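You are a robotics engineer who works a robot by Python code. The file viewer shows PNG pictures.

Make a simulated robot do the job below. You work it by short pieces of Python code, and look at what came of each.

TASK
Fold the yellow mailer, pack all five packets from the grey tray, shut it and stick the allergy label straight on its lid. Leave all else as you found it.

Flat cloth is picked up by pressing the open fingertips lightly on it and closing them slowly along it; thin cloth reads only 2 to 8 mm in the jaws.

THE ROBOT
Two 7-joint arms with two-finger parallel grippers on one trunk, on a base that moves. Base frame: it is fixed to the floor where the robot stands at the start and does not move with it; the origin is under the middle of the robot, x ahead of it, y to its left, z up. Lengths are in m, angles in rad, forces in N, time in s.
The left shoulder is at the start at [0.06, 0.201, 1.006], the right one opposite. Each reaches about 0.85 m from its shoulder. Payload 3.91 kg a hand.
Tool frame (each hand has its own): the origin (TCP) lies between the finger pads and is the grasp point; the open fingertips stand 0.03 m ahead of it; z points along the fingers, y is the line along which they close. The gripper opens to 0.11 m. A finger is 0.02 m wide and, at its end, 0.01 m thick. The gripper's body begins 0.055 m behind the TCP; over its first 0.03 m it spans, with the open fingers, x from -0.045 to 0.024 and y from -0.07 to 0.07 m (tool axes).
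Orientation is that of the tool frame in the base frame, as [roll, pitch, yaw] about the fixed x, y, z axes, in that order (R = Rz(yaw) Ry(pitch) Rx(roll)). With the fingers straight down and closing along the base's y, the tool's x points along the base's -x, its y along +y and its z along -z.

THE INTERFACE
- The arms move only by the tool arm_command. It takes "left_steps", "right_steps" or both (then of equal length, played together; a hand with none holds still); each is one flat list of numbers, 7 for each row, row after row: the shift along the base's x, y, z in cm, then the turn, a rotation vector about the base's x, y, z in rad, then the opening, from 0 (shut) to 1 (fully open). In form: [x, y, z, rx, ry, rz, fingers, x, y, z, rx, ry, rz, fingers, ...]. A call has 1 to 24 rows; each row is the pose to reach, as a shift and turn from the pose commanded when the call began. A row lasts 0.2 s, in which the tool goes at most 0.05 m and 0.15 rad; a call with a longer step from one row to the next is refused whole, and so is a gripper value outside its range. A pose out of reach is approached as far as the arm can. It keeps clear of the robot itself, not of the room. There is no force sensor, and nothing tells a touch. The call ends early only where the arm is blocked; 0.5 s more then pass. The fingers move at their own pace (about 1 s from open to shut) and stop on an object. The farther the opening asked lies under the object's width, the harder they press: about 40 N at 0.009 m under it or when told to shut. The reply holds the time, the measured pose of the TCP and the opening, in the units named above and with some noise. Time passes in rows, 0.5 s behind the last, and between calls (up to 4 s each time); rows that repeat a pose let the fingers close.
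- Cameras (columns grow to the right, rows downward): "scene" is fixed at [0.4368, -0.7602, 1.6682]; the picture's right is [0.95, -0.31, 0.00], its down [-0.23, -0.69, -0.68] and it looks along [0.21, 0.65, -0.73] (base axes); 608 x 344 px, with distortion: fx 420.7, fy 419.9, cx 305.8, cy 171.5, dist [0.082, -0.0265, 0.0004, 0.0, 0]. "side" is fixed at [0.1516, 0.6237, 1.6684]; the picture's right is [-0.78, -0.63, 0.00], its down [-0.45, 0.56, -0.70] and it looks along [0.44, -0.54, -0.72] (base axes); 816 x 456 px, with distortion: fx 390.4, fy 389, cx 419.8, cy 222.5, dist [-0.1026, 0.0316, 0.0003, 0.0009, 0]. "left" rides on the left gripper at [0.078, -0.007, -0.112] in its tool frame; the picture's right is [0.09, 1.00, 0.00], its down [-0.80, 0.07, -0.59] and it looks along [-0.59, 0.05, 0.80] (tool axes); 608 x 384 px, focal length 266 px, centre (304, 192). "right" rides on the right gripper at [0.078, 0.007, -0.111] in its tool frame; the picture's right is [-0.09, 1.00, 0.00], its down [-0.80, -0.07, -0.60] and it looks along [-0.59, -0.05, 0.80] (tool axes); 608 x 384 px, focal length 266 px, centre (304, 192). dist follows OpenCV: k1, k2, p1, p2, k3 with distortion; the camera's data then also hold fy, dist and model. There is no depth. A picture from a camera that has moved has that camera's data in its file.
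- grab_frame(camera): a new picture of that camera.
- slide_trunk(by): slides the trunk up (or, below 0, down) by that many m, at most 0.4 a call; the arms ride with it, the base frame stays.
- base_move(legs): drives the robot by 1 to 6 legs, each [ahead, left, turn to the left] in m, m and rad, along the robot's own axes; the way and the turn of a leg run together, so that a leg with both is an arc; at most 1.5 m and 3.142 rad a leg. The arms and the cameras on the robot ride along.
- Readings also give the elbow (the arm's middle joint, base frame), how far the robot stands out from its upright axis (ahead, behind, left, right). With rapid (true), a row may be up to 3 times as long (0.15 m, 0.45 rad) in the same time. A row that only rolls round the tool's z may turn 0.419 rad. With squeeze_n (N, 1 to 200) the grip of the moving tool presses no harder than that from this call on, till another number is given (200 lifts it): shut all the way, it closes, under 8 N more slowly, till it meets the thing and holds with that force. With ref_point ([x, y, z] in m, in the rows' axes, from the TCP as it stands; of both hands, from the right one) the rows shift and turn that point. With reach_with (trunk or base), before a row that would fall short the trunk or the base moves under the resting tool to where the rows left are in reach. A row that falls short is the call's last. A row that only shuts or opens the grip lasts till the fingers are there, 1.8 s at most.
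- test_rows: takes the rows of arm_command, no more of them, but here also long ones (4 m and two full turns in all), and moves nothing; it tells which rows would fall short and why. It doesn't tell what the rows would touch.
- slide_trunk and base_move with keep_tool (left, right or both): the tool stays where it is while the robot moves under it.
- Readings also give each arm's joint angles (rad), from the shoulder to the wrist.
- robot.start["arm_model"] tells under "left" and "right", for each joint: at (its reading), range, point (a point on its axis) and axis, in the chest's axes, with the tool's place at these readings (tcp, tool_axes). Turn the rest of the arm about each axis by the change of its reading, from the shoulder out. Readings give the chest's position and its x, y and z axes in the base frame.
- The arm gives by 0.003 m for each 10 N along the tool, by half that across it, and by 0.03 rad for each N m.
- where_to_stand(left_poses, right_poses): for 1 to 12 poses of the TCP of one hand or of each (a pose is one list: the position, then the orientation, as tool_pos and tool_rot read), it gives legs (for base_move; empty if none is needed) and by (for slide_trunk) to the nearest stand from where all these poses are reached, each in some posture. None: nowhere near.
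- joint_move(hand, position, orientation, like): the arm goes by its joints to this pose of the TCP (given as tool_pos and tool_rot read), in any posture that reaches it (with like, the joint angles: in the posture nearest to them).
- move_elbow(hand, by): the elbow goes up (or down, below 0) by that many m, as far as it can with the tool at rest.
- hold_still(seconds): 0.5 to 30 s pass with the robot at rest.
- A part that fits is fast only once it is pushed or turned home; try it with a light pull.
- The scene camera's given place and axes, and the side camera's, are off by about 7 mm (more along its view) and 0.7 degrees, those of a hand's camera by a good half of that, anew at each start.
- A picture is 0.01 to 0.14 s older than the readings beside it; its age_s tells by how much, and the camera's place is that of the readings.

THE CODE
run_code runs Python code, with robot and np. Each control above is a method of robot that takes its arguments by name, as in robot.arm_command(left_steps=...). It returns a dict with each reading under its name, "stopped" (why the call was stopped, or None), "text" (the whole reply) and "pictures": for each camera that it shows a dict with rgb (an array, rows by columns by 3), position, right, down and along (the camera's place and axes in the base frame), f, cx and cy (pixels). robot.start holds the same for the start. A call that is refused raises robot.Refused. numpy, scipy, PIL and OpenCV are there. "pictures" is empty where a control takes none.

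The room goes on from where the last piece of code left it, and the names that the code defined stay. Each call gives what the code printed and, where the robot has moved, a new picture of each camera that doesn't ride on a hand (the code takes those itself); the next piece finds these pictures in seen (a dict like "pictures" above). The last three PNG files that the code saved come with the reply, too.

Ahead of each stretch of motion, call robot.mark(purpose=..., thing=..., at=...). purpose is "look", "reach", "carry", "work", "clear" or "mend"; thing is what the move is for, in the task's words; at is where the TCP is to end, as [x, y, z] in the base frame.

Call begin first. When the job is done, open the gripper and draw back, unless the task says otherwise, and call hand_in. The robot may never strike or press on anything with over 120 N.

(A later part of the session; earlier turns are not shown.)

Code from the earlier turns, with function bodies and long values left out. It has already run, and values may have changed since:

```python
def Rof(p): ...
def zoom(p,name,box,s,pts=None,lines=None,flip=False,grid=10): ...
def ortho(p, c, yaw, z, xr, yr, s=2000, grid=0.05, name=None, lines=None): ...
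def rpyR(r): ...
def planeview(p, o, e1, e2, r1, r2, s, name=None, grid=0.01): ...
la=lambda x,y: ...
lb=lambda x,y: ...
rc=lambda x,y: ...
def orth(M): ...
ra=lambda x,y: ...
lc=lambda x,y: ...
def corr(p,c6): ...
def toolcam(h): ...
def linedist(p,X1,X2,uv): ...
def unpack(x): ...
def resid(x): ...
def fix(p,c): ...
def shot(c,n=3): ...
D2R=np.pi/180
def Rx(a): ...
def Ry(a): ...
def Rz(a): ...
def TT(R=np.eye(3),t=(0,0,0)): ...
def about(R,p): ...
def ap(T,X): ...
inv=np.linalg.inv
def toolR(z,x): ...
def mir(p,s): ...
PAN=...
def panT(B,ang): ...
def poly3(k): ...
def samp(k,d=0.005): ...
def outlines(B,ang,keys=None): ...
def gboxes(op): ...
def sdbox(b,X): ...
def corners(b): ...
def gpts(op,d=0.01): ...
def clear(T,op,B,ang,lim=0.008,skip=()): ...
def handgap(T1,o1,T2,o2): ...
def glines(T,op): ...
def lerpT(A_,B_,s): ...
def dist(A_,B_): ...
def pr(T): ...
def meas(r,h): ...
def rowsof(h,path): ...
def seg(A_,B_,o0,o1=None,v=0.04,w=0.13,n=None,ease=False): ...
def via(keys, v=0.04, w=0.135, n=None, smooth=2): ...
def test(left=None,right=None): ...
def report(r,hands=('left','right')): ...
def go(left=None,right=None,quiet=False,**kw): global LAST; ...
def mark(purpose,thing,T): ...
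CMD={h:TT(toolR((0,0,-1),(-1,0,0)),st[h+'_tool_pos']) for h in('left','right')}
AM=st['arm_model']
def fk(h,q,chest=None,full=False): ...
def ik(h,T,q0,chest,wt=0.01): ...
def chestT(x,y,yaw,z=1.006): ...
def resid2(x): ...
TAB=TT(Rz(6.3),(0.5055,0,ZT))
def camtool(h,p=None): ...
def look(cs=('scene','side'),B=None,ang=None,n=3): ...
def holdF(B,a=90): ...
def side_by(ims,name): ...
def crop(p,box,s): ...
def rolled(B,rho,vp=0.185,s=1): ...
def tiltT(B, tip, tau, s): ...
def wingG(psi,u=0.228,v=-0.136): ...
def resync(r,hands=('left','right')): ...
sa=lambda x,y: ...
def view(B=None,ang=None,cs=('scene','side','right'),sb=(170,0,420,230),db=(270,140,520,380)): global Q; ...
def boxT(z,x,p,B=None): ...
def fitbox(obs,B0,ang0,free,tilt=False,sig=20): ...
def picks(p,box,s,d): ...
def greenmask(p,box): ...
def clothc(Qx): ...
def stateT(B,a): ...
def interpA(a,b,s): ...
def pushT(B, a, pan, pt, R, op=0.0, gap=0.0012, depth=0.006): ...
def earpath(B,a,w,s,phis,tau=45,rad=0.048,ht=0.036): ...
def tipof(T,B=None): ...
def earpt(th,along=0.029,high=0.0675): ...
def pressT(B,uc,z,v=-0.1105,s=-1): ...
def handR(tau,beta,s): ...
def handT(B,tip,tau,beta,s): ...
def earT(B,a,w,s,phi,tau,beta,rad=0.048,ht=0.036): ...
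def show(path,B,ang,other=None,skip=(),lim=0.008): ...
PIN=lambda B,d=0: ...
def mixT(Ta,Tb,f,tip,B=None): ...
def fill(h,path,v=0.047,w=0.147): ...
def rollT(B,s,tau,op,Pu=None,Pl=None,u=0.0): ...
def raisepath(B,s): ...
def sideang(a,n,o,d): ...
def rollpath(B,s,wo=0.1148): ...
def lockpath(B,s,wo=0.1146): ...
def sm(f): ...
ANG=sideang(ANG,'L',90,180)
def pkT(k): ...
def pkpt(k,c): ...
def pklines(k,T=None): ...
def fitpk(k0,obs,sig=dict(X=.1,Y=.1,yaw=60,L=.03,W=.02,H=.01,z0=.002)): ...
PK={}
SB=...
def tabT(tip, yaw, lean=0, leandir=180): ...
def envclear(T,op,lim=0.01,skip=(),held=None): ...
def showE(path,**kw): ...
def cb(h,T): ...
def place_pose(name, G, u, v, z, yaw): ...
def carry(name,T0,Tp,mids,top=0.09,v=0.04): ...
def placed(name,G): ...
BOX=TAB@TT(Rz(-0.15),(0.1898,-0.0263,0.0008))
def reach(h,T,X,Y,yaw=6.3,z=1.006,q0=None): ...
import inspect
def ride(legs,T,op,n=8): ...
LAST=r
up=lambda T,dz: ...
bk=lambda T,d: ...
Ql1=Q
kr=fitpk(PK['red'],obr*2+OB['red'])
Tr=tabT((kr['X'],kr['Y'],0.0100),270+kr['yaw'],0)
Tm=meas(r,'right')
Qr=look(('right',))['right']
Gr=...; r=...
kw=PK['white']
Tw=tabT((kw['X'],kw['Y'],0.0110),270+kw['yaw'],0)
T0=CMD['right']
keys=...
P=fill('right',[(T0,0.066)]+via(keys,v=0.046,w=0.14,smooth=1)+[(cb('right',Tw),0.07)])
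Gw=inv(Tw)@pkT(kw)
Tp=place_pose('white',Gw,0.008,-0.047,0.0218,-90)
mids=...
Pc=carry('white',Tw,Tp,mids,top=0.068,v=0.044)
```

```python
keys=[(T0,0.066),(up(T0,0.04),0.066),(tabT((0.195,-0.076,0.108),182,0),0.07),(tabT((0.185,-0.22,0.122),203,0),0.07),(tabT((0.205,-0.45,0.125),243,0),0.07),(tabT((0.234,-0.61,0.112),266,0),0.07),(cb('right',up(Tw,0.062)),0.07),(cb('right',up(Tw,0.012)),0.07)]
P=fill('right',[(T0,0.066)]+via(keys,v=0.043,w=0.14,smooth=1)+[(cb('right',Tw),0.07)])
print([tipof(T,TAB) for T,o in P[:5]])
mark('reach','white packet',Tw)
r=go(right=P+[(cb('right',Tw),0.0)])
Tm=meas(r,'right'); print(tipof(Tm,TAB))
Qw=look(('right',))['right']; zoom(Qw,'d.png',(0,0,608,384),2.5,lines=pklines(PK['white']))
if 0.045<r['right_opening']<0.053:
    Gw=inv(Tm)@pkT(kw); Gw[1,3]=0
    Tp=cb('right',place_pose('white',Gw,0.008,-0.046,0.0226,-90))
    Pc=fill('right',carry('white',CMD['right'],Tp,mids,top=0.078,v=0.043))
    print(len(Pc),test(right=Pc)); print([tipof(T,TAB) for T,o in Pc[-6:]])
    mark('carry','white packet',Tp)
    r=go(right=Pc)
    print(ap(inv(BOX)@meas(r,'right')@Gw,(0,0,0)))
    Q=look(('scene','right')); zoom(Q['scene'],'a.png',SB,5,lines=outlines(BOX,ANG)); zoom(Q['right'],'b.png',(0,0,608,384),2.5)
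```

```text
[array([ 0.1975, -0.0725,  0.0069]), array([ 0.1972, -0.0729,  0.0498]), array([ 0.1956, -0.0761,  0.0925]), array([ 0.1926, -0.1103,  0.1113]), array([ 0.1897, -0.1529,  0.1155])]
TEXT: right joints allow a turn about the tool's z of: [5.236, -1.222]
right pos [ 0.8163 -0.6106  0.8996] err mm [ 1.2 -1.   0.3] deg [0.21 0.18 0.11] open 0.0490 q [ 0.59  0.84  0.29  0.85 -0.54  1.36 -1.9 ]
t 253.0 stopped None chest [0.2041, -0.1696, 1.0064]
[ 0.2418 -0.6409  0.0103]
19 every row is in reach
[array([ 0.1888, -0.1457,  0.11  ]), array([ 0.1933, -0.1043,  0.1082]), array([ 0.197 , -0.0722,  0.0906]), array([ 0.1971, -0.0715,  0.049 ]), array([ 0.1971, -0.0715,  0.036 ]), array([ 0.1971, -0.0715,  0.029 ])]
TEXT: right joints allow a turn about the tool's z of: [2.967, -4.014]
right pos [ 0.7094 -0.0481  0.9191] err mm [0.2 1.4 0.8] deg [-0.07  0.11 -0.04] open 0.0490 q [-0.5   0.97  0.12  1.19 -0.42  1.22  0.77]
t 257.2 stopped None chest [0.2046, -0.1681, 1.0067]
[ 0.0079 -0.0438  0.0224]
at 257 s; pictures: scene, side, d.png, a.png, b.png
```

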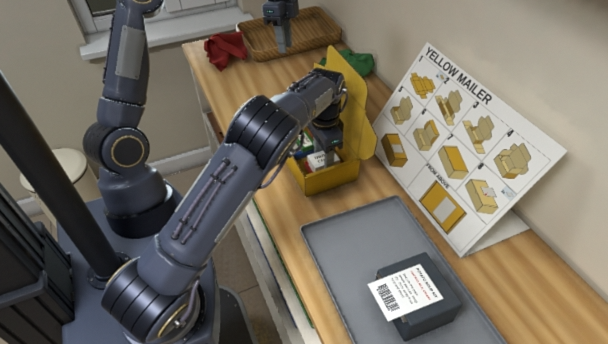

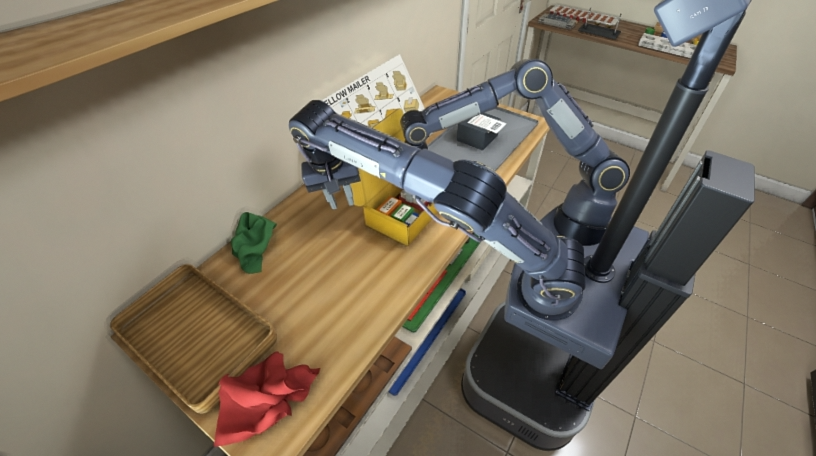

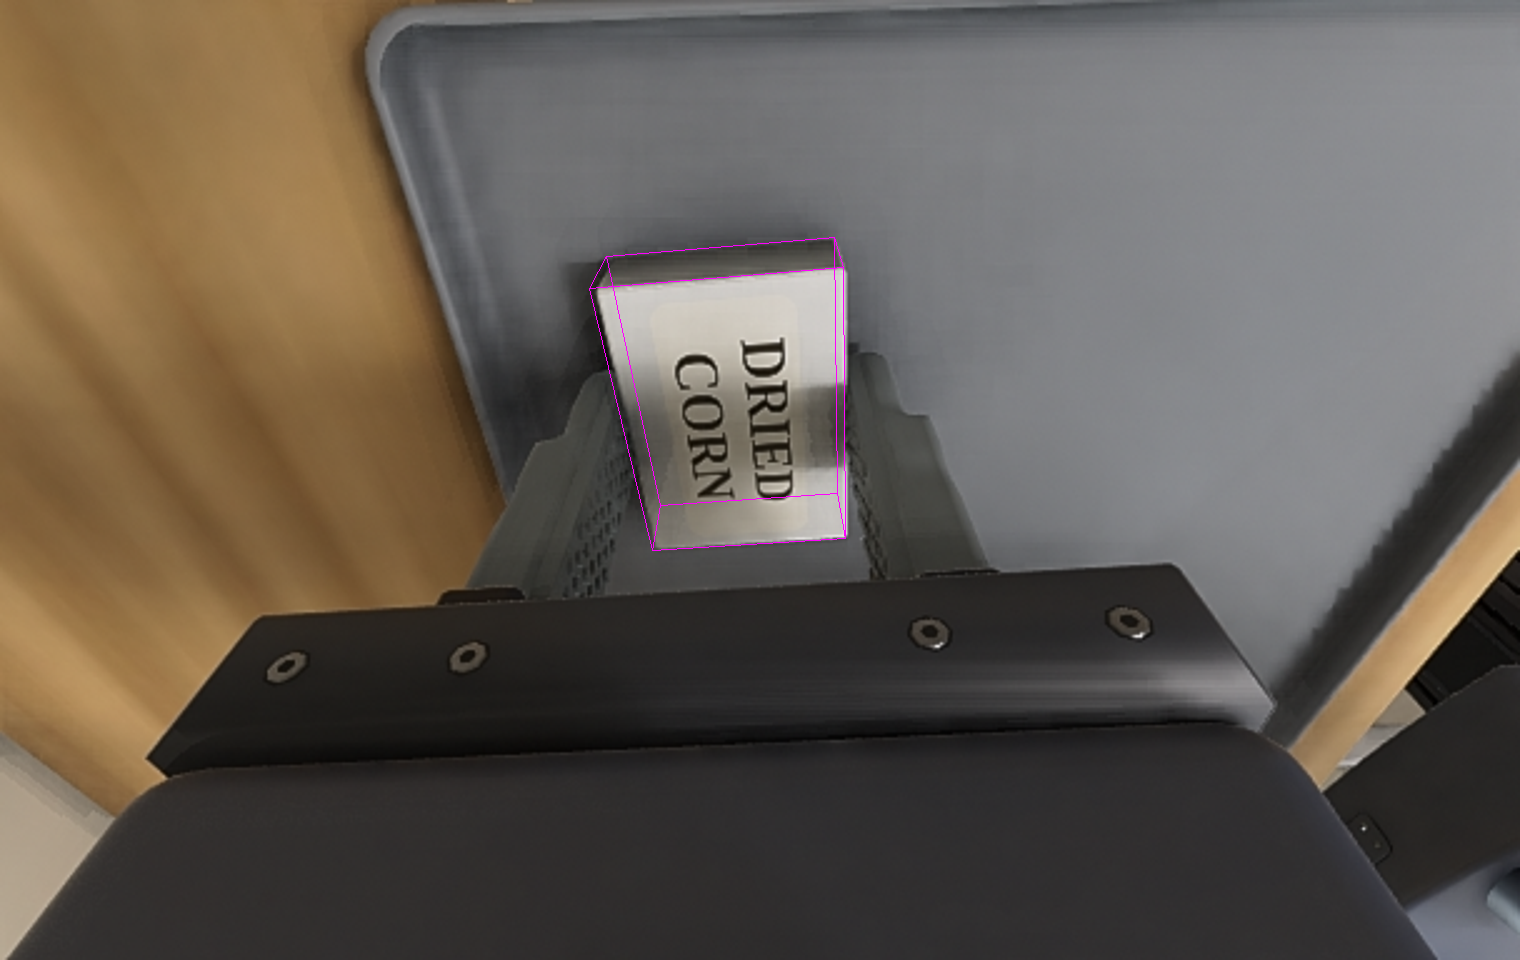

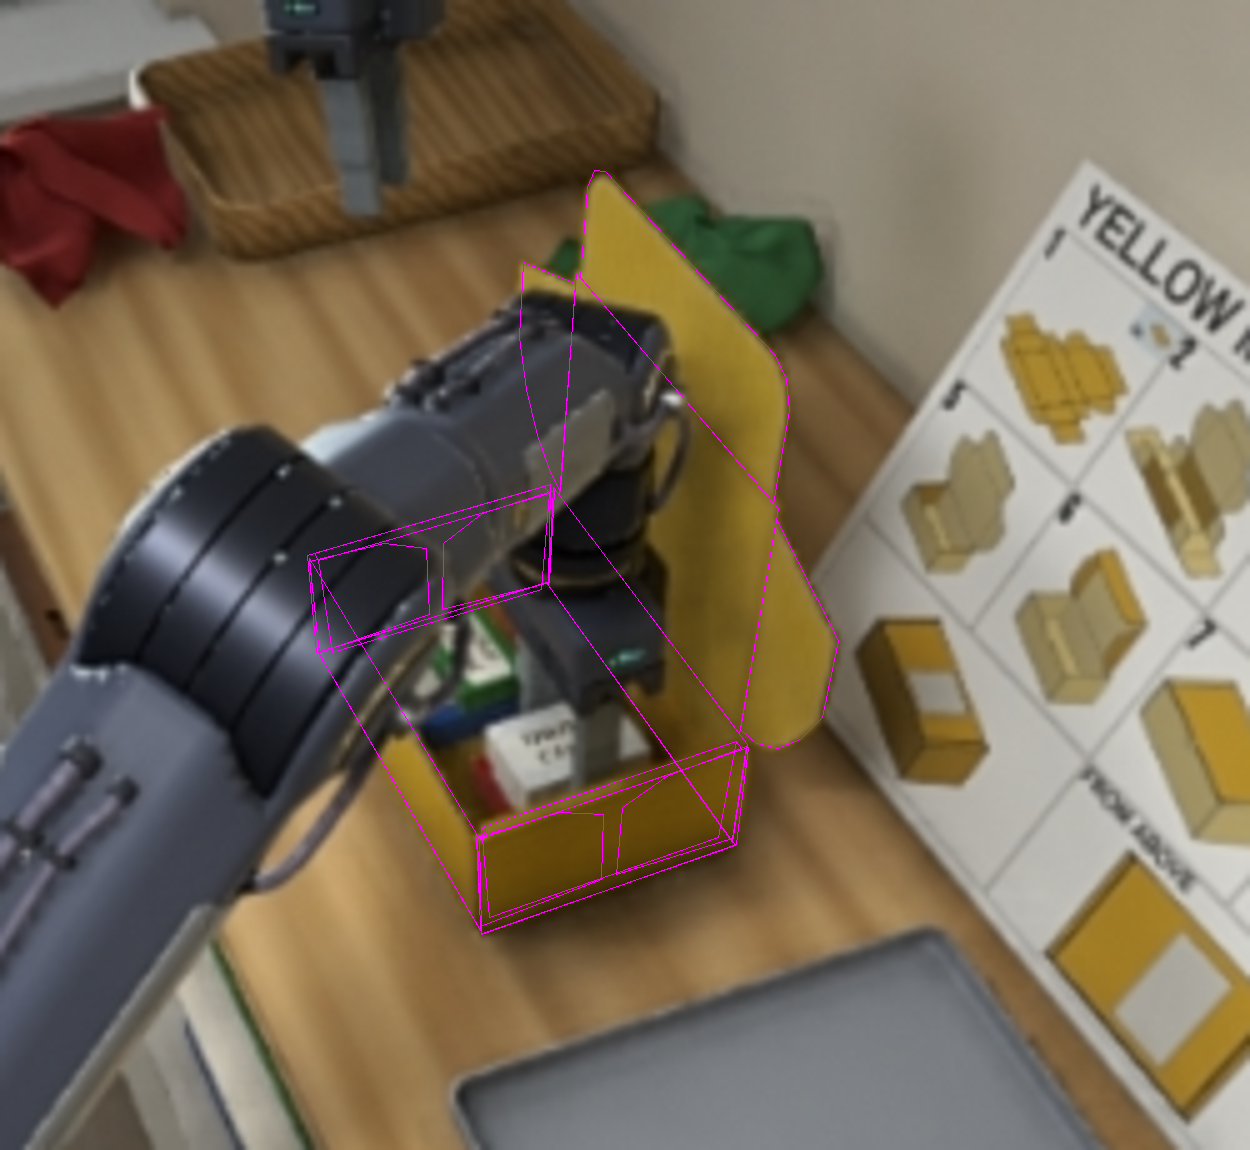

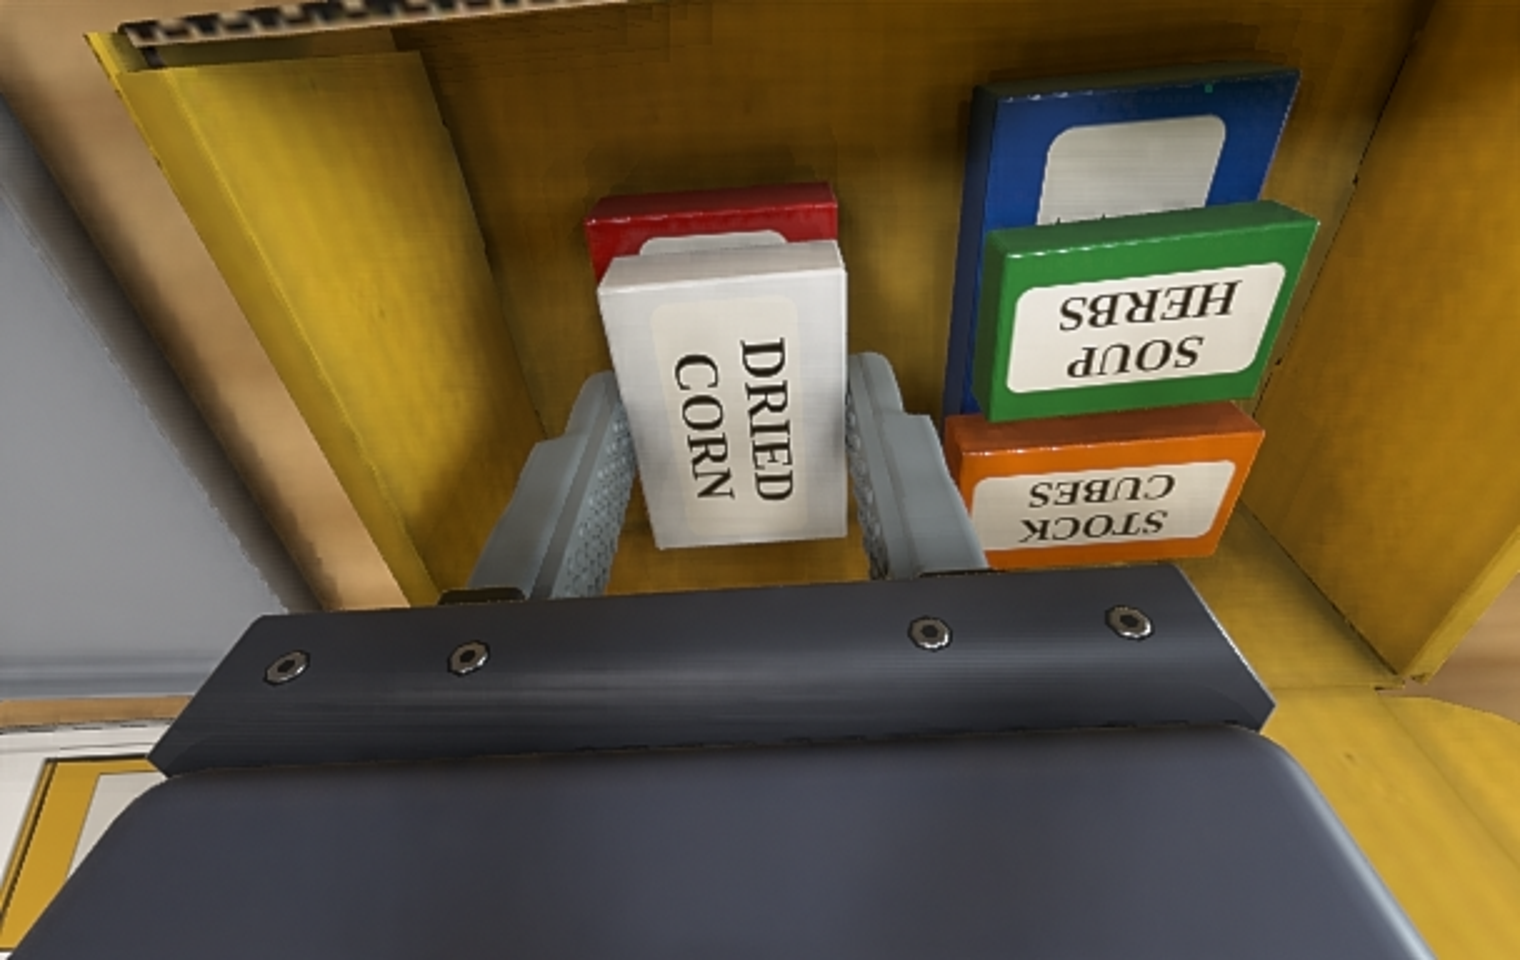

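```python
for k_,v_ in gboxes(0.003).items(): print(k_,np.round(v_,4).tolist())
for h in ('left','right'):
    print(h,np.round(AM[h]['range'],2).tolist()); print(np.round(AM[h]['point'],3).tolist()); print(np.round(AM[h]['axis'],2).tolist(), np.round(AM[h]['at'],2), AM[h]['tcp'])
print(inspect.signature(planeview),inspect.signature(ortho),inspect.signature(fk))
Q=look(('scene','side','left'))
zoom(Q['left'],'a.png',(0,0,608,384),2.5,lines=[l for l in outlines(BOX,ANG) if (((l-Q['left']['position'])@Q['left']['along'])>0.01).all()])
zoom(Ql1['scene'],'b.png',(295,35,395,170),9,lines=outlines(BOX,ANG))
zoom(Ql1['scene'],'c.png',(390,35,570,260),6)
```

```text
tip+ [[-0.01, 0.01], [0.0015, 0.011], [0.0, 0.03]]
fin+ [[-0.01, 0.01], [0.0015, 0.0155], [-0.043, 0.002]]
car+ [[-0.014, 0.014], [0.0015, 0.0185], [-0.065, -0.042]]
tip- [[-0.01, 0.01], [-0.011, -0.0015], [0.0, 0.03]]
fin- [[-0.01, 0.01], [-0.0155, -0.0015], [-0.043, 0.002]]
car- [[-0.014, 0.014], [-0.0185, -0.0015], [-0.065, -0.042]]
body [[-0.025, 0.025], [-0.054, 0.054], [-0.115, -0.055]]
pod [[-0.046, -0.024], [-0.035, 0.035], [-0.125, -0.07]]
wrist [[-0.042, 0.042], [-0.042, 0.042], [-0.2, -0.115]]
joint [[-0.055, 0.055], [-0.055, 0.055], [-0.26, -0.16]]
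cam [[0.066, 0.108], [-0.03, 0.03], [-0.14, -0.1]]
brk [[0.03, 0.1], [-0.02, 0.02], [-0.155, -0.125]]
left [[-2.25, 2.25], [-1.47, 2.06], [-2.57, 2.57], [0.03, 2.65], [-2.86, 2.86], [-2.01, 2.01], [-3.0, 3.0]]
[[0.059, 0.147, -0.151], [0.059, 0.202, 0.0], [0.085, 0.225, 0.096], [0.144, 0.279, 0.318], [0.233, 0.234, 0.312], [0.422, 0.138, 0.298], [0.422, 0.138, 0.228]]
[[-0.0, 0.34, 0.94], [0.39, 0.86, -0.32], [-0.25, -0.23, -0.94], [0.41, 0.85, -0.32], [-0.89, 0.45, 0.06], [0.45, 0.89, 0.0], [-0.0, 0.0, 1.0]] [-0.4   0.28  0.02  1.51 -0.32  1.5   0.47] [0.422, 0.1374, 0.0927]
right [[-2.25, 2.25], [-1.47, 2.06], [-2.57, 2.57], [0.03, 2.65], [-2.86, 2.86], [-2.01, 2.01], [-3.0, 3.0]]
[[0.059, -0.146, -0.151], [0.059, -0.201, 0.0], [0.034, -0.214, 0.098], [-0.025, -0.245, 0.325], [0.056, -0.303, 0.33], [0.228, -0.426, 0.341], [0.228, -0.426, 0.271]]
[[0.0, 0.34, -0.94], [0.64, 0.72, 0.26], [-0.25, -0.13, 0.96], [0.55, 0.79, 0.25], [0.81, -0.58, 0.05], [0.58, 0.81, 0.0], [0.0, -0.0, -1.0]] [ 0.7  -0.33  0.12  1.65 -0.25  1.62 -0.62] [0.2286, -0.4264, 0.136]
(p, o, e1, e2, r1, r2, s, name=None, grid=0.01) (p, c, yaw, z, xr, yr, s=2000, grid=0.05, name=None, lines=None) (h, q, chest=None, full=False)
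at 257 s; pictures: a.png, b.png, c.png
```

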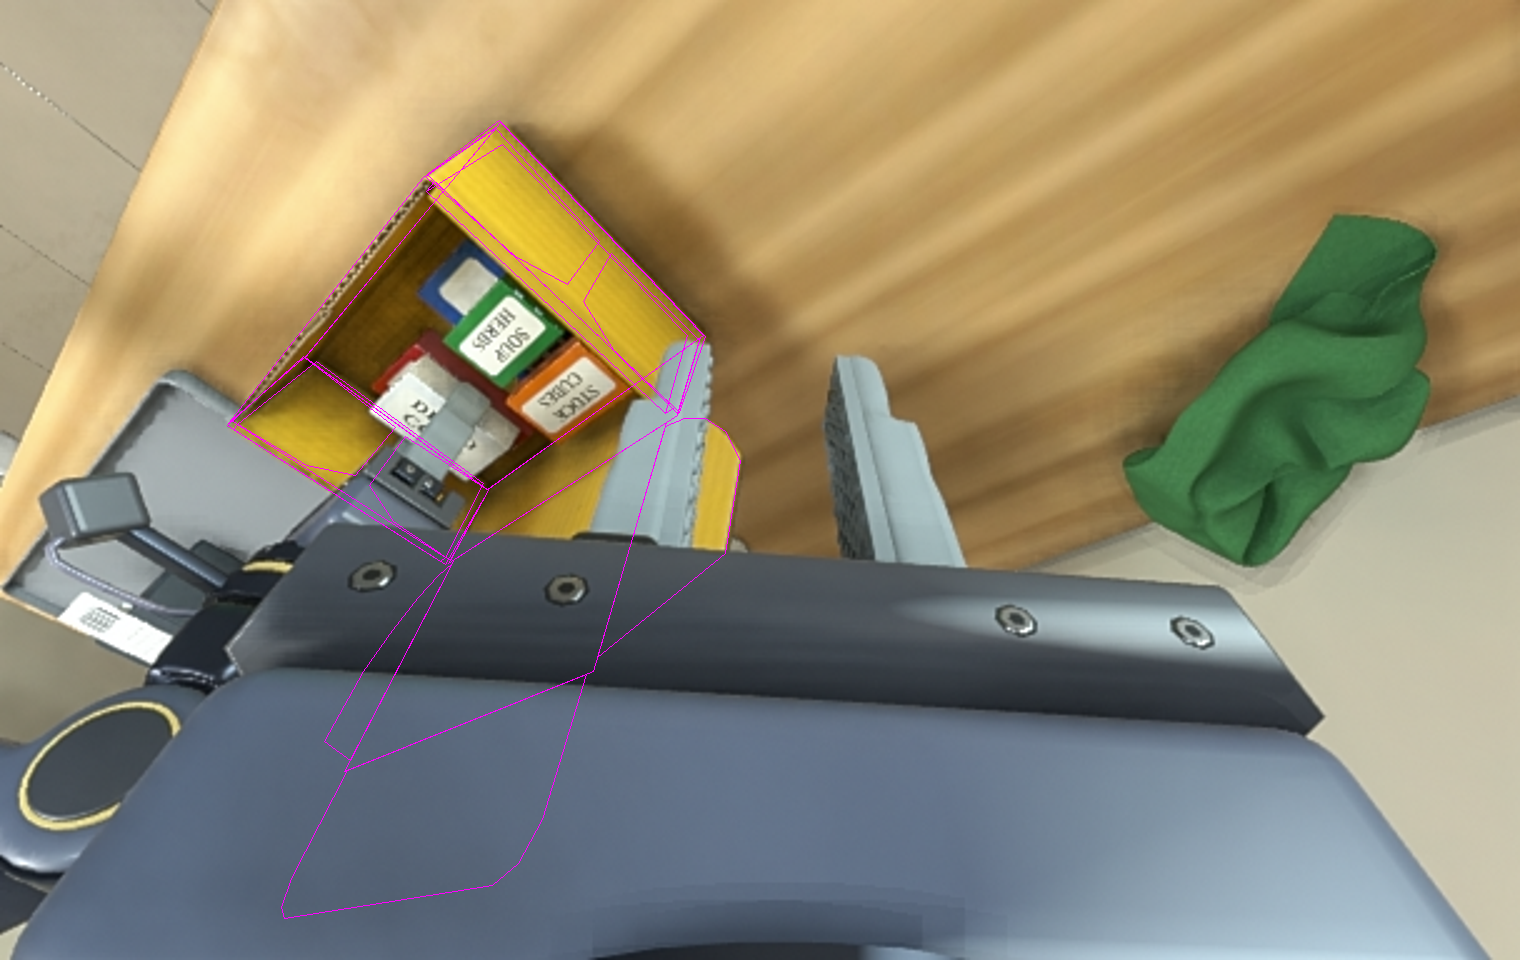

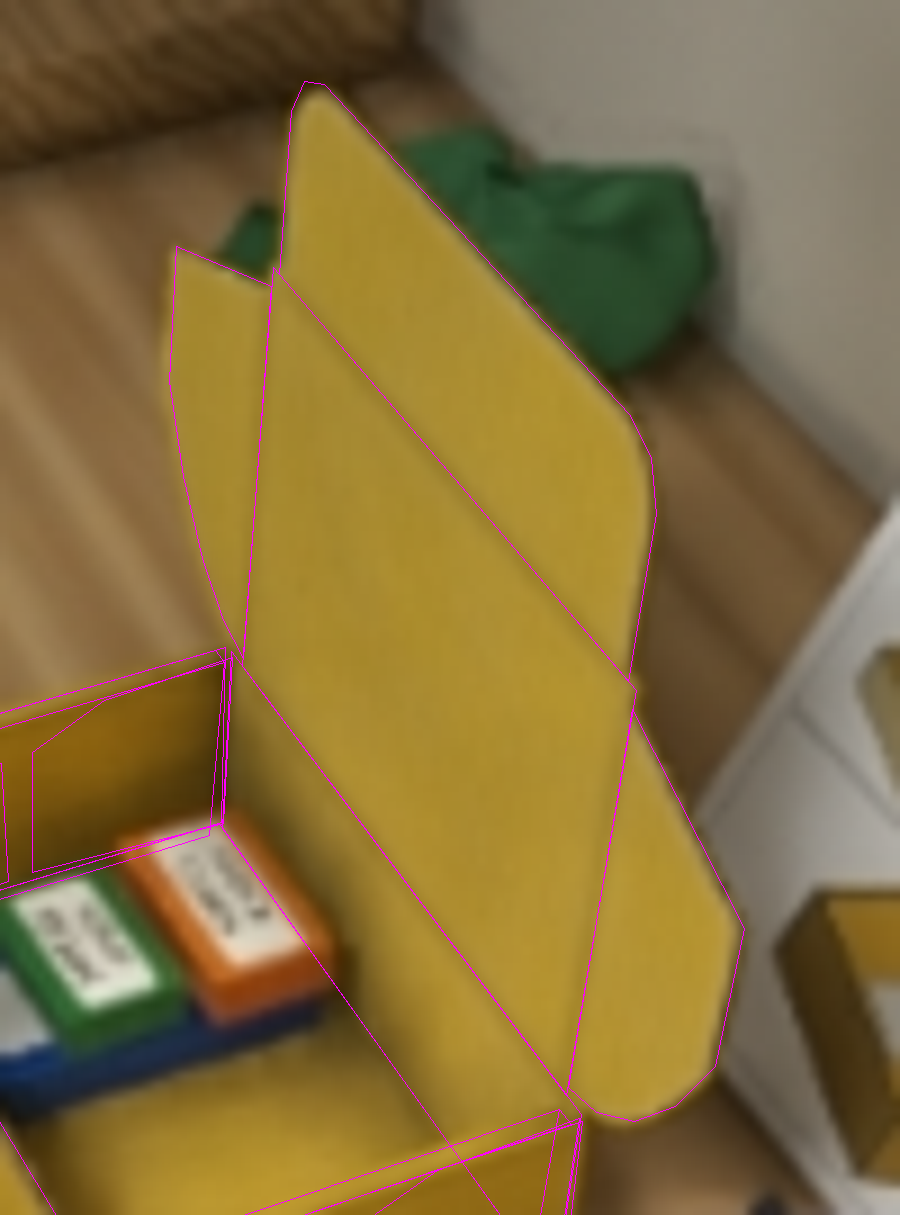

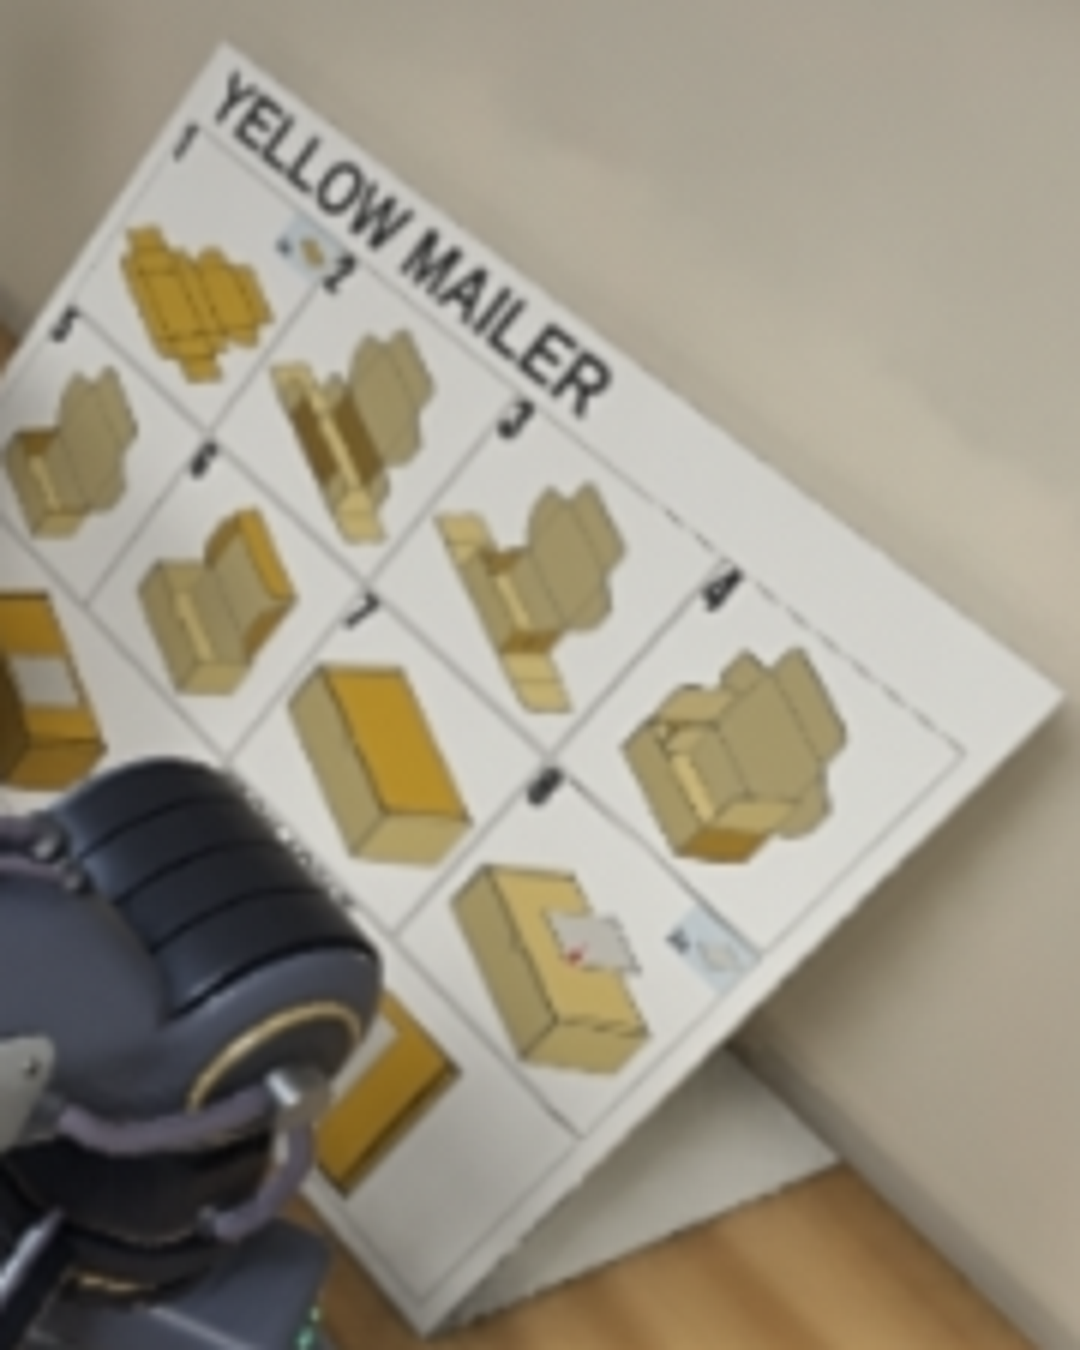

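```python
def wingGrip(s,h,d,psi,cam=1):
    H=np.array([1.,0,0]); Dv=np.array([0,s,0.]); c,sn=np.cos(psi*D2R),np.sin(psi*D2R)
    z=-(c*H+sn*Dv); x=cam*(-sn*H+c*Dv); R=toolR(z,x)
    return TT(R,np.array([0.143+h,s*(0.103+d),0])-0.03*z)
def angs(phi,wl,wr=None,th=0,base=None):
    a=dict(ANG if base is None else base); a.update(lid=phi+(90-a['back']),wingL=wl,wingR=wl if wr is None else wr,tuck=th); return a
def wingT(s,Gw,a,B=None): return panT(BOX if B is None else B,a)['wingL' if s>0 else 'wingR']@Gw
from matplotlib.path import Path as MP
def overlap(s,Gw):
    g=np.stack(np.meshgrid(np.linspace(-.0095,.0095,20),[0],np.linspace(-0.0295,0.0295,60)),-1).reshape(-1,3); X=ap(Gw,g)
    return MP(np.array(PAN['wingL' if s>0 else 'wingR'][3])).contains_points(X[:,:2]).mean()*12
def evalgrip(h,d,psi,phi,cam=1,w=88,thmax=110):
    Gw=wingGrip(1,h,d,psi,cam); res={}
    for th in np.r_[np.arange(0,thmax,10),thmax]:
        a=angs(phi,w,th=th); T=wingT(1,Gw,a)
        c=clear(T,0.002,BOX,a,lim=0.02,skip=('wingL',))
        for k,v in c.items():
            if k not in res or v<res[k][0]: res[k]=(float(v),int(th))
    return round(overlap(1,Gw),1),{k:v for k,v in res.items() if v[0]<12}
for h,d,psi,phi in [(0.075,0.045,35,43),(0.07,0.047,35,43),(0.07,0.047,40,42),(0.075,0.047,40,42),(0.065,0.047,35,42),(0.08,0.047,45,42)]:
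    print((h,d,psi,phi),evalgrip(h,d,psi,phi))
print('cam on top')
for h,d,psi,phi in [(0.075,0.045,35,43),(0.075,0.045,30,45),(0.08,0.045,45,45)]:
    print((h,d,psi,phi),evalgrip(h,d,psi,phi,-1))
```

```text
Traceback (most recent call last):
  File "code132", line 8, in <module>
    from matplotlib.path import Path as MP
ModuleNotFoundError: No module named 'matplotlib'
at 257 s; pictures: none, as the robot has not moved
```

```python
import cv2
def overlap(s,Gw):
    g=np.stack(np.meshgrid(np.linspace(-.0095,.0095,10),[0],np.linspace(-0.0295,0.0295,30)),-1).reshape(-1,3); X=ap(Gw,g)
    poly=(np.array(PAN['wingL' if s>0 else 'wingR'][3])*1000).astype(np.float32)
    return np.mean([cv2.pointPolygonTest(poly,(float(x[0]*1000),float(x[1]*1000)),False)>0 for x in X])*12
def evalgrip(h,d,psi,phi,cam=1,w=88,thmax=110):
    Gw=wingGrip(1,h,d,psi,cam); res={}
    for th in np.r_[np.arange(0,thmax,10),thmax]:
        a=angs(phi,w,th=th); T=wingT(1,Gw,a)
        c=clear(T,0.002,BOX,a,lim=0.02,skip=('wingL',))
        for k,v in c.items():
            if k not in res or v<res[k][0]: res[k]=(float(v),int(th))
    return round(overlap(1,Gw),1),{k:v for k,v in res.items() if v[0]<12}
for h,d,psi,phi in [(0.075,0.045,35,43),(0.07,0.047,35,43),(0.07,0.047,40,42),(0.075,0.047,40,42),(0.065,0.047,35,42),(0.08,0.047,45,42)]:
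    print((h,d,psi,phi),evalgrip(h,d,psi,phi))
print('cam on top')
for h,d,psi,phi in [(0.075,0.045,35,43),(0.075,0.045,30,45),(0.08,0.045,45,45)]:
    print((h,d,psi,phi),evalgrip(h,d,psi,phi,-1))
```

```text
(0.075, 0.045, 35, 43) (np.float64(5.5), {'body:tuck': (10.9, 80), 'fin-:tuck': (3.1, 110), 'car-:tuck': (10.2, 90)})
(0.07, 0.047, 35, 43) (np.float64(4.9), {'tip+:outL': (9.6, 0), 'tip+:spL': (9.4, 0), 'tip-:spL': (9.8, 0), 'tip+:inL': (9.4, 0), 'tip-:inL': (9.8, 0), 'pod:tuck': (10.6, 60), 'body:tuck': (10.3, 80), 'fin-:tuck': (7.4, 110)})
(0.07, 0.047, 40, 42) (np.float64(4.4), {'tip+:outL': (10.9, 0), 'tip+:spL': (10.7, 0), 'tip-:spL': (11.1, 0), 'tip+:inL': (10.7, 0), 'tip-:inL': (11.1, 0), 'table': (3.4, 0), 'fin-:tuck': (11.0, 110)})
(0.075, 0.047, 40, 42) (np.float64(4.4), {'table': (7.1, 0), 'fin-:tuck': (8.1, 110)})
(0.065, 0.047, 35, 42) (np.float64(4.9), {'tip+:outL': (7.3, 0), 'tip-:outL': (11.9, 0), 'tip+:spL': (7.2, 0), 'tip-:spL': (7.7, 0), 'tip+:inL': (7.2, 0), 'tip-:inL': (7.7, 0), 'pod:tuck': (9.4, 60), 'body:tuck': (10.4, 80), 'fin-:tuck': (10.0, 110)})
(0.08, 0.047, 45, 42) (np.float64(4.0), {'table': (-1.4, 0), 'fin-:tuck': (8.1, 110), 'tip-:tuck': (11.1, 110)})
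cam on top
(0.075, 0.045, 35, 43) (np.float64(5.5), {'body:tuck': (10.9, 80), 'fin+:tuck': (3.1, 110), 'car+:tuck': (10.2, 90)})
(0.075, 0.045, 30, 45) (np.float64(6.0), {'tip-:outL': (11.8, 0), 'tip-:spL': (11.6, 0), 'tip-:inL': (11.6, 0), 'body:tuck': (4.1, 70), 'car+:tuck': (6.3, 90), 'fin+:tuck': (-0.2, 110), 'fin-:tuck': (11.8, 110)})
(0.08, 0.045, 45, 45) (np.float64(4.6), {'fin+:tuck': (6.8, 110), 'tip+:tuck': (10.7, 110)})
at 257 s; pictures: none, as the robot has not moved
```

```python
GL=wingGrip(1,0.072,0.047,36); GR=wingGrip(-1,0.088,0.043,15)
phi0=-2.5
def seqL(G,s): 
    return [wingT(s,G,angs(phi0,w)) for w in (0,24,48,72,96)]+[wingT(s,G,angs(p,96)) for p in (9,20,32,43)]
SL=seqL(GL,1); SR=seqL(GR,-1)
for s,G_ in ((1,GL),(-1,GR)):
    for p_,w in [(phi0,0),(phi0,30),(phi0,60),(phi0,96),(phi0,105),(20,96),(43,96)]:
        a=angs(p_,w); T=wingT(s,G_,a); ANGs=ANG; ANG=a
        print(s,p_,w,tipof(T,TAB),{k:v for k,v in envclear(T,0.002,lim=0.02).items() if 'wing' not in k}); ANG=ANGs
def track(h,S,X,Y,z=1.006,yaw=6.3,n=4,verbose=True):
    q=np.array(LAST[h+'_joint angles']); P=CMD[h]; out=[]
    for T in S:
        for f in np.linspace(0,1,n+1)[1:]:
            q,e=reach(h,lerpT(P,T,f),X,Y,yaw,z,q)
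        P=T; out.append((q,e))
        if verbose: print('  ',q.round(2),round(e,4))
    return out
for X,Y,z in [(-0.321,-0.142,1.006),(-0.38,-0.03,1.1)]:
    print(X,Y,z); track('left',SL,X,Y,z); print(); track('right',SR,X,Y,z)
print(test(left=[(T,0.028) for T in SL],right=[(T,0.028) for T in SR]))
```

```text
1 -2.5 0 [0.2667 0.1235 0.1442] {}
1 -2.5 30 [0.2432 0.1173 0.1452] {}
1 -2.5 60 [0.226  0.1001 0.146 ] {}
1 -2.5 96 [0.2199 0.0717 0.1462] {}
1 -2.5 105 [0.2212 0.0645 0.1462] {}
1 20 96 [0.1949 0.0718 0.1239] {}
1 43 96 [0.1801 0.0718 0.0931] {'tip+:earFL': 17.8, 'fin+:earFL': 19.0, 'tip+:outL': 11.8, 'fin+:outL': 15.6, 'tip+:spL': 10.3, 'fin+:spL': 15.5, 'tip-:spL': 15.5, 'tip+:inL': 10.3, 'fin+:inL': 15.5, 'tip-:inL': 15.5, 'table': 10.3}
-1 -2.5 0 [ 0.2666 -0.1725  0.1602] {}
-1 -2.5 30 [ 0.2452 -0.1667  0.1611] {}
-1 -2.5 60 [ 0.2295 -0.1509  0.1618] {}
-1 -2.5 96 [ 0.224  -0.1249  0.1621] {}
-1 -2.5 105 [ 0.2253 -0.1183  0.162 ] {'pod:tuck': 14.7}
-1 20 96 [ 0.1926 -0.1248  0.1403] {}
-1 43 96 [ 0.1716 -0.1248  0.1075] {}
-0.321 -0.142 1.006
   [ 0.49  0.86  0.71  0.76 -0.24  1.69 -1.54] 0.0
   [ 0.64  0.6   0.69  1.22 -0.13  1.25 -1.22] 0.0
   [ 0.62  0.37  0.61  1.55 -0.11  0.88 -0.83] 0.0
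   [ 0.37  0.24  0.43  1.75 -0.38  0.65 -0.15] 0.0
   [ 0.03  0.26  0.27  1.81 -0.86  0.73  0.76] 0.0
   [-0.02  0.18  0.18  2.04 -1.3   0.49  1.22] 0.0
   [ 0.04  0.17  0.21  2.24 -2.13  0.48  2.03] 0.0
   [ 0.18  0.29  0.29  2.4  -2.72  0.82  2.56] 0.0
   [ 0.92  0.84  1.14  2.47 -2.85  1.34  2.06] 0.0528

   [-0.13  0.91  0.53  0.79 -0.47  1.59 -1.05] 0.0
   [-0.15  0.77  0.45  1.04 -0.44  1.4  -0.59] 0.0
   [-0.25  0.69  0.35  1.18 -0.46  1.28 -0.11] 0.0
   [-0.39  0.69  0.23  1.21 -0.5   1.26  0.38] 0.0
   [-0.53  0.75  0.11  1.14 -0.52  1.33  0.83] 0.0
   [-0.61  0.62  0.06  1.44 -0.67  1.06  1.03] 0.0
   [-0.73  0.55 -0.03  1.68 -0.91  0.85  1.31] 0.0
   [-0.89  0.54 -0.16  1.9  -1.3   0.72  1.78] 0.0
   [-0.98  0.61 -0.22  2.06 -1.75  0.77  2.3 ] 0.0
-0.38 -0.03 1.1
   [ 0.31  1.11  0.71  0.7  -0.35  1.47 -1.45] 0.0
   [ 0.42  0.86  0.65  1.21 -0.3   0.99 -1.04] 0.0
   [ 0.28  0.67  0.44  1.53 -0.34  0.6  -0.54] 0.0
   [-0.19  0.59 -0.03  1.68 -0.5   0.39  0.17] 0.0
   [-0.67  0.71 -0.49  1.66 -0.57  0.44  0.83] 0.0
   [-1.    0.87 -0.91  1.88 -0.59  0.02  1.07] 0.0
   [-1.18  1.17 -1.16  2.04 -0.33 -0.36  1.11] 0.0
   [-1.25  1.5  -1.21  2.14  0.02 -0.65  1.13] 0.0
   [-1.29  1.77 -1.16  2.15  0.38 -0.8   1.14] 0.0

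   [ 0.08  1.06  0.51  0.66 -0.51  1.55 -1.32] 0.0
   [ 0.1   0.9   0.44  0.97 -0.48  1.3  -0.85] 0.0
   [ 0.02  0.79  0.33  1.17 -0.48  1.13 -0.36] 0.0
   [-0.12  0.75  0.19  1.26 -0.51  1.05  0.14] 0.0
   [-0.28  0.78  0.05  1.24 -0.52  1.08  0.62] 0.0
   [-0.36  0.66 -0.04  1.55 -0.68  0.74  0.84] 0.0
   [-0.56  0.62 -0.28  1.79 -0.98  0.43  1.21] 0.0
   [-0.66  0.66 -0.39  2.   -2.02  0.38  2.32] 0.0
   [-0.51  0.74 -0.21  2.13 -2.48  0.75  2.75] 0.0
every row is in reach
at 257 s; pictures: scene, side
```

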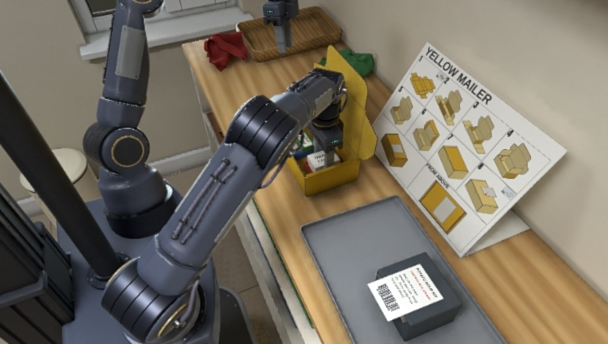

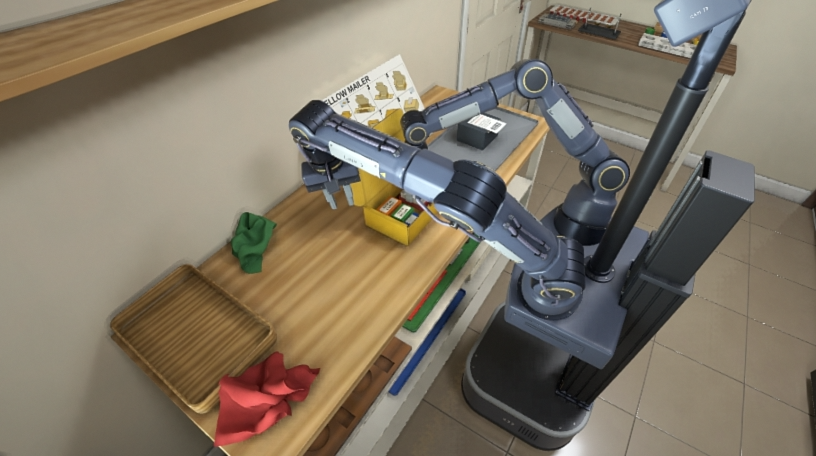

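```python
GL=wingGrip(1,0.088,0.043,12); GR=wingGrip(-1,0.072,0.047,36)
SL=seqL(GL,1); SR=seqL(GR,-1)
def elbow(h,q,X=-0.321,Y=-0.142,z=1.006):
    c=ap(TAB,(X,Y,0)); o=fk(h,q,chestT(c[0],c[1],6.3,z),full=True); return o
o=elbow('right',np.array(LAST['right_joint angles'])); print(type(o),[np.shape(x) for x in o]); print(LAST['right_elbow'],LAST['left_elbow'])
a=track('left',SL,-0.321,-0.142); print(); b=track('right',SR,-0.321,-0.142)
print(test(left=[(T,0.028) for T in SL],right=[(T,0.028) for T in SR]))
for s,G_ in ((1,GL),(-1,GR)):
    print(overlap(s,G_))
    for p_,w in [(phi0,0),(phi0,30),(phi0,60),(phi0,96),(phi0,103),(20,96),(43,96)]:
        a=angs(p_,w); T=wingT(s,G_,a); ANGs=ANG; ANG=a
        print(s,p_,w,tipof(T,TAB),{k:v for k,v in envclear(T,0.002,lim=0.02).items() if 'wing' not in k}); ANG=ANGs
```

```text
<class 'tuple'> [(4, 4), (7, 3)]
[0.5183, -0.2786, 1.2293] [0.3732, 0.2161, 1.2566]
   [ 0.26  0.79  0.58  0.78 -0.53  1.72 -1.44] 0.0
   [ 0.29  0.64  0.53  1.02 -0.47  1.53 -1.  ] 0.0
   [ 0.25  0.53  0.45  1.2  -0.45  1.39 -0.55] 0.0
   [ 0.15  0.47  0.37  1.3  -0.49  1.31 -0.06] 0.0
   [ 0.01  0.47  0.28  1.33 -0.54  1.31  0.44] 0.0
   [ 0.03  0.31  0.27  1.63 -0.61  0.99  0.53] 0.0
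   [ 0.03  0.19  0.24  1.88 -0.77  0.69  0.7 ] 0.0
   [-0.01  0.12  0.15  2.13 -1.28  0.41  1.22] 0.0
   [ 0.09  0.14  0.21  2.32 -2.29  0.44  2.19] 0.0

   [ 0.18  0.89  0.77  1.01 -0.31  1.34 -1.14] 0.0
   [ 0.19  0.66  0.67  1.39 -0.3   0.94 -0.71] 0.0
   [-0.05  0.5   0.43  1.61 -0.44  0.69 -0.11] 0.0
   [-0.43  0.49  0.14  1.66 -0.73  0.7   0.64] 0.0
   [-0.7   0.61 -0.03  1.55 -0.85  0.92  1.19] 0.0
   [-0.85  0.58 -0.15  1.77 -1.17  0.76  1.58] 0.0
   [-0.97  0.61 -0.25  1.94 -1.58  0.74  2.07] 0.0
   [-1.02  0.72 -0.27  2.07 -1.95  0.91  2.55] 0.0
   [-1.04  0.89 -0.28  2.13 -2.14  1.15  2.86] 0.0
every row is in reach
5.76
1 -2.5 0 [0.2674 0.1195 0.1602] {}
1 -2.5 30 [0.2459 0.1138 0.1611] {}
1 -2.5 60 [0.2301 0.0981 0.1618] {}
1 -2.5 96 [0.2245 0.0721 0.1621] {'pod:tuck': 15.0}
1 -2.5 103 [0.2254 0.0669 0.162 ] {'pod:tuck': 10.5}
1 20 96 [0.1931 0.0722 0.1403] {'pod:tuck': 15.0}
1 43 96 [0.1721 0.0723 0.1075] {'pod:tuck': 15.0}
4.800000000000001
-1 -2.5 0 [ 0.2659 -0.1765  0.1442] {}
-1 -2.5 30 [ 0.2425 -0.1701  0.1452] {}
-1 -2.5 60 [ 0.2253 -0.1529  0.146 ] {}
-1 -2.5 96 [ 0.2194 -0.1245  0.1462] {}
-1 -2.5 103 [ 0.2203 -0.1188  0.1462] {}
-1 20 96 [ 0.1944 -0.1244  0.1239] {}
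-1 43 96 [ 0.1796 -0.1244  0.0931] {'tip-:earFR': 17.8, 'fin-:earFR': 19.0, 'tip-:outR': 11.8, 'fin-:outR': 15.6, 'tip+:spR': 15.5, 'tip-:spR': 10.3, 'fin-:spR': 15.4, 'tip+:inR': 15.5, 'tip-:inR': 10.3, 'fin-:inR': 15.5, 'table': 10.3}
at 257 s; pictures: scene, side
```

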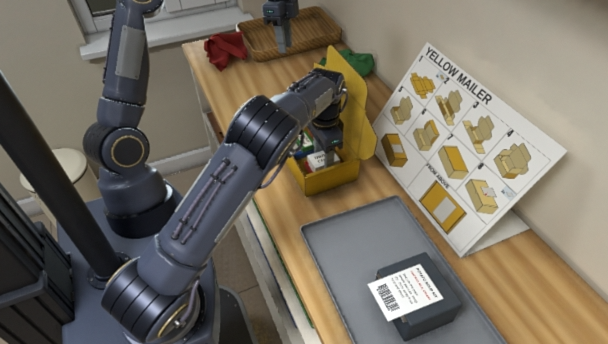

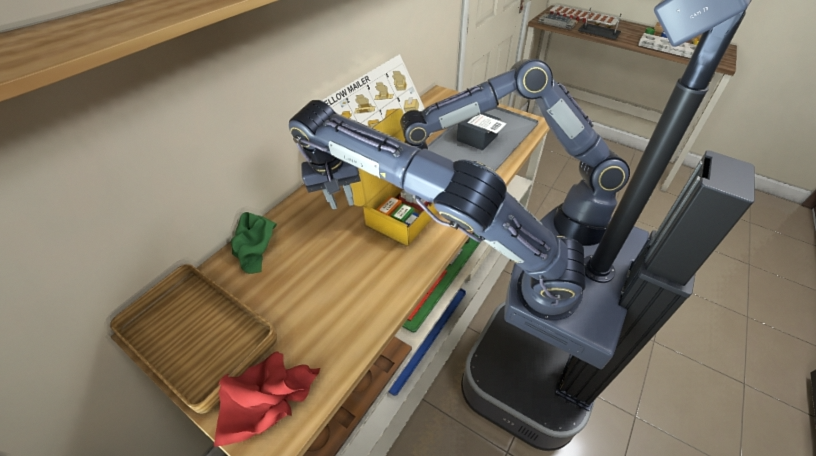

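```python
placed('white',Gw); PK['white']['z0']=0.0222
a0=angs(phi0,0)
TL0=wingT(1,GL,a0); TR0=wingT(-1,GR,a0)
T0=CMD['right']
keys=[(T0,0.063),(up(T0,0.04),0.063),(tabT((0.193,-0.076,0.115),184,2,250),0.055),(tabT((0.19,-0.15,0.17),215,14,265),0.04),(tabT((0.228,-0.215,0.198),250,29,270),0.03),(bk(TR0,0.062),0.03)]
PR=fill('right',[(T0,0.063)]+via(keys,v=0.042,w=0.14,smooth=1))
n=len(PR)
PL=via([(CMD['left'],0.028),(tabT((0.245,0.16,0.222),105,11,92),0.028),(bk(TL0,0.052),0.028)],n=n-5)
PL=[(CMD['left'],0.028)]*(n-len(PL))+PL
for (A_,o),(B_,o2) in zip(PL,PR): print(tipof(A_,TAB),envclear(A_,o,lim=0.015),'|',tipof(B_,TAB),round(o2,3),envclear(B_,o2,lim=0.015),round(handgap(A_,o,B_,o2),3))
print(test(left=PL,right=PR))
```

```text
white {'X': 0.1976, 'Y': -0.0701, 'yaw': -90.186, 'L': 0.0696, 'W': 0.0493, 'H': 0.0186, 'z0': 0.0232}
[0.215 0.2   0.2  ] {} | [ 0.1971 -0.0715  0.029 ] 0.063 {'orange': 13.0, 'red': 7.1, 'white': 5.4} 0.177
[0.215 0.2   0.2  ] {} | [ 0.1967 -0.072   0.0687] 0.062 {} 0.178
[0.215 0.2   0.2  ] {} | [ 0.1937 -0.0766  0.1078] 0.056 {} 0.185
[0.215 0.2   0.2  ] {} | [ 0.1926 -0.0925  0.1271] 0.052 {} 0.205
[0.215 0.2   0.2  ] {} | [ 0.1921 -0.1094  0.1396] 0.048 {} 0.227
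[0.2195 0.194  0.2033] {} | [ 0.1913 -0.1263  0.1522] 0.045 {} 0.243
[0.224  0.188  0.2066] {} | [ 0.1906 -0.1431  0.1647] 0.041 {} 0.259
[0.2285 0.182  0.2099] {} | [ 0.1949 -0.1578  0.1732] 0.039 {} 0.276
[0.233  0.176  0.2132] {} | [ 0.2028 -0.1708  0.1788] 0.037 {} 0.289
[0.2375 0.17   0.2165] {} | [ 0.2105 -0.1838  0.1844] 0.035 {} 0.303
[0.2422 0.1638 0.2192] {} | [ 0.218  -0.1969  0.1901] 0.033 {} 0.317
[0.248  0.1565 0.2198] {} | [ 0.2255 -0.2097  0.1957] 0.031 {} 0.332
[0.2549 0.1481 0.2175] {} | [ 0.2377 -0.2144  0.1971] 0.03 {} 0.336
[0.2623 0.1392 0.2143] {} | [ 0.2529 -0.2137  0.1957] 0.03 {} 0.331
[0.2696 0.1303 0.211 ] {} | [ 0.268  -0.2129  0.1943] 0.03 {} 0.326
every row is in reach
at 257 s; pictures: scene, side
```

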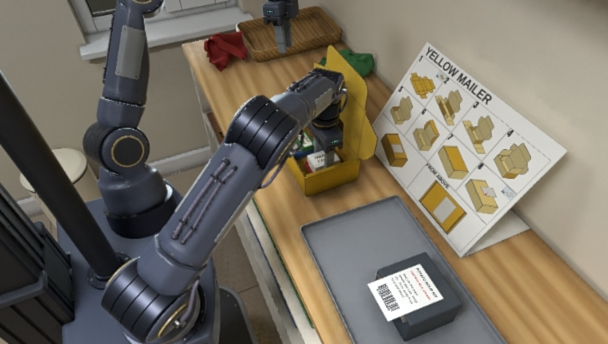

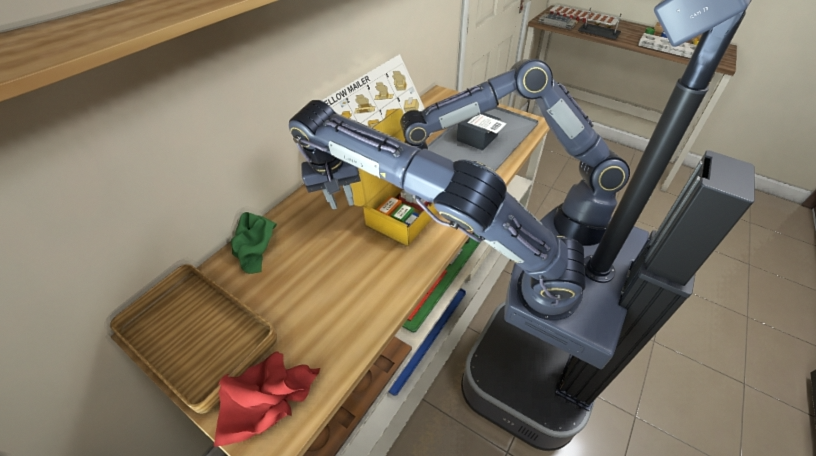

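```python
mark('reach','lid wings of the yellow mailer',TR0)
r=go(left=PL,right=PR)
Q=look(('scene','side','left','right')); Qp=Q
def ov(p,B,a): return [l for l in outlines(B,a) if (((l-p['position'])@p['along'])>0.01).all()]
zoom(Q['left'],'a.png',(0,0,608,384),2.5,lines=ov(Q['left'],BOX,ANG))
zoom(Q['right'],'b.png',(0,0,608,384),2.5,lines=ov(Q['right'],BOX,ANG))
zoom(Q['scene'],'c.png',SB,5,lines=outlines(BOX,ANG))
```

```text
TEXT: left joints allow a turn about the tool's z of: [1.571, -4.712] | right joints allow a turn about the tool's z of: [4.538, -1.92]
left pos [0.7582 0.1673 1.1003] err mm [-1.6  1.9  0.7] deg [ 0.38  0.33 -0.08] open 0.0281 q [ 0.18  0.8   0.56  0.57 -0.55  1.9  -1.48]
right pos [ 0.7987 -0.2008  1.0779] err mm [ 0.5 -1.1  0. ] deg [ 0.08 -0.01 -0.12] open 0.0298 q [ 0.16  0.8   0.65  0.91 -0.18  1.49 -1.22]
t 261.9 stopped None chest [0.2055, -0.1697, 1.0037]
at 262 s; pictures: scene, side, a.png, b.png, c.png
```

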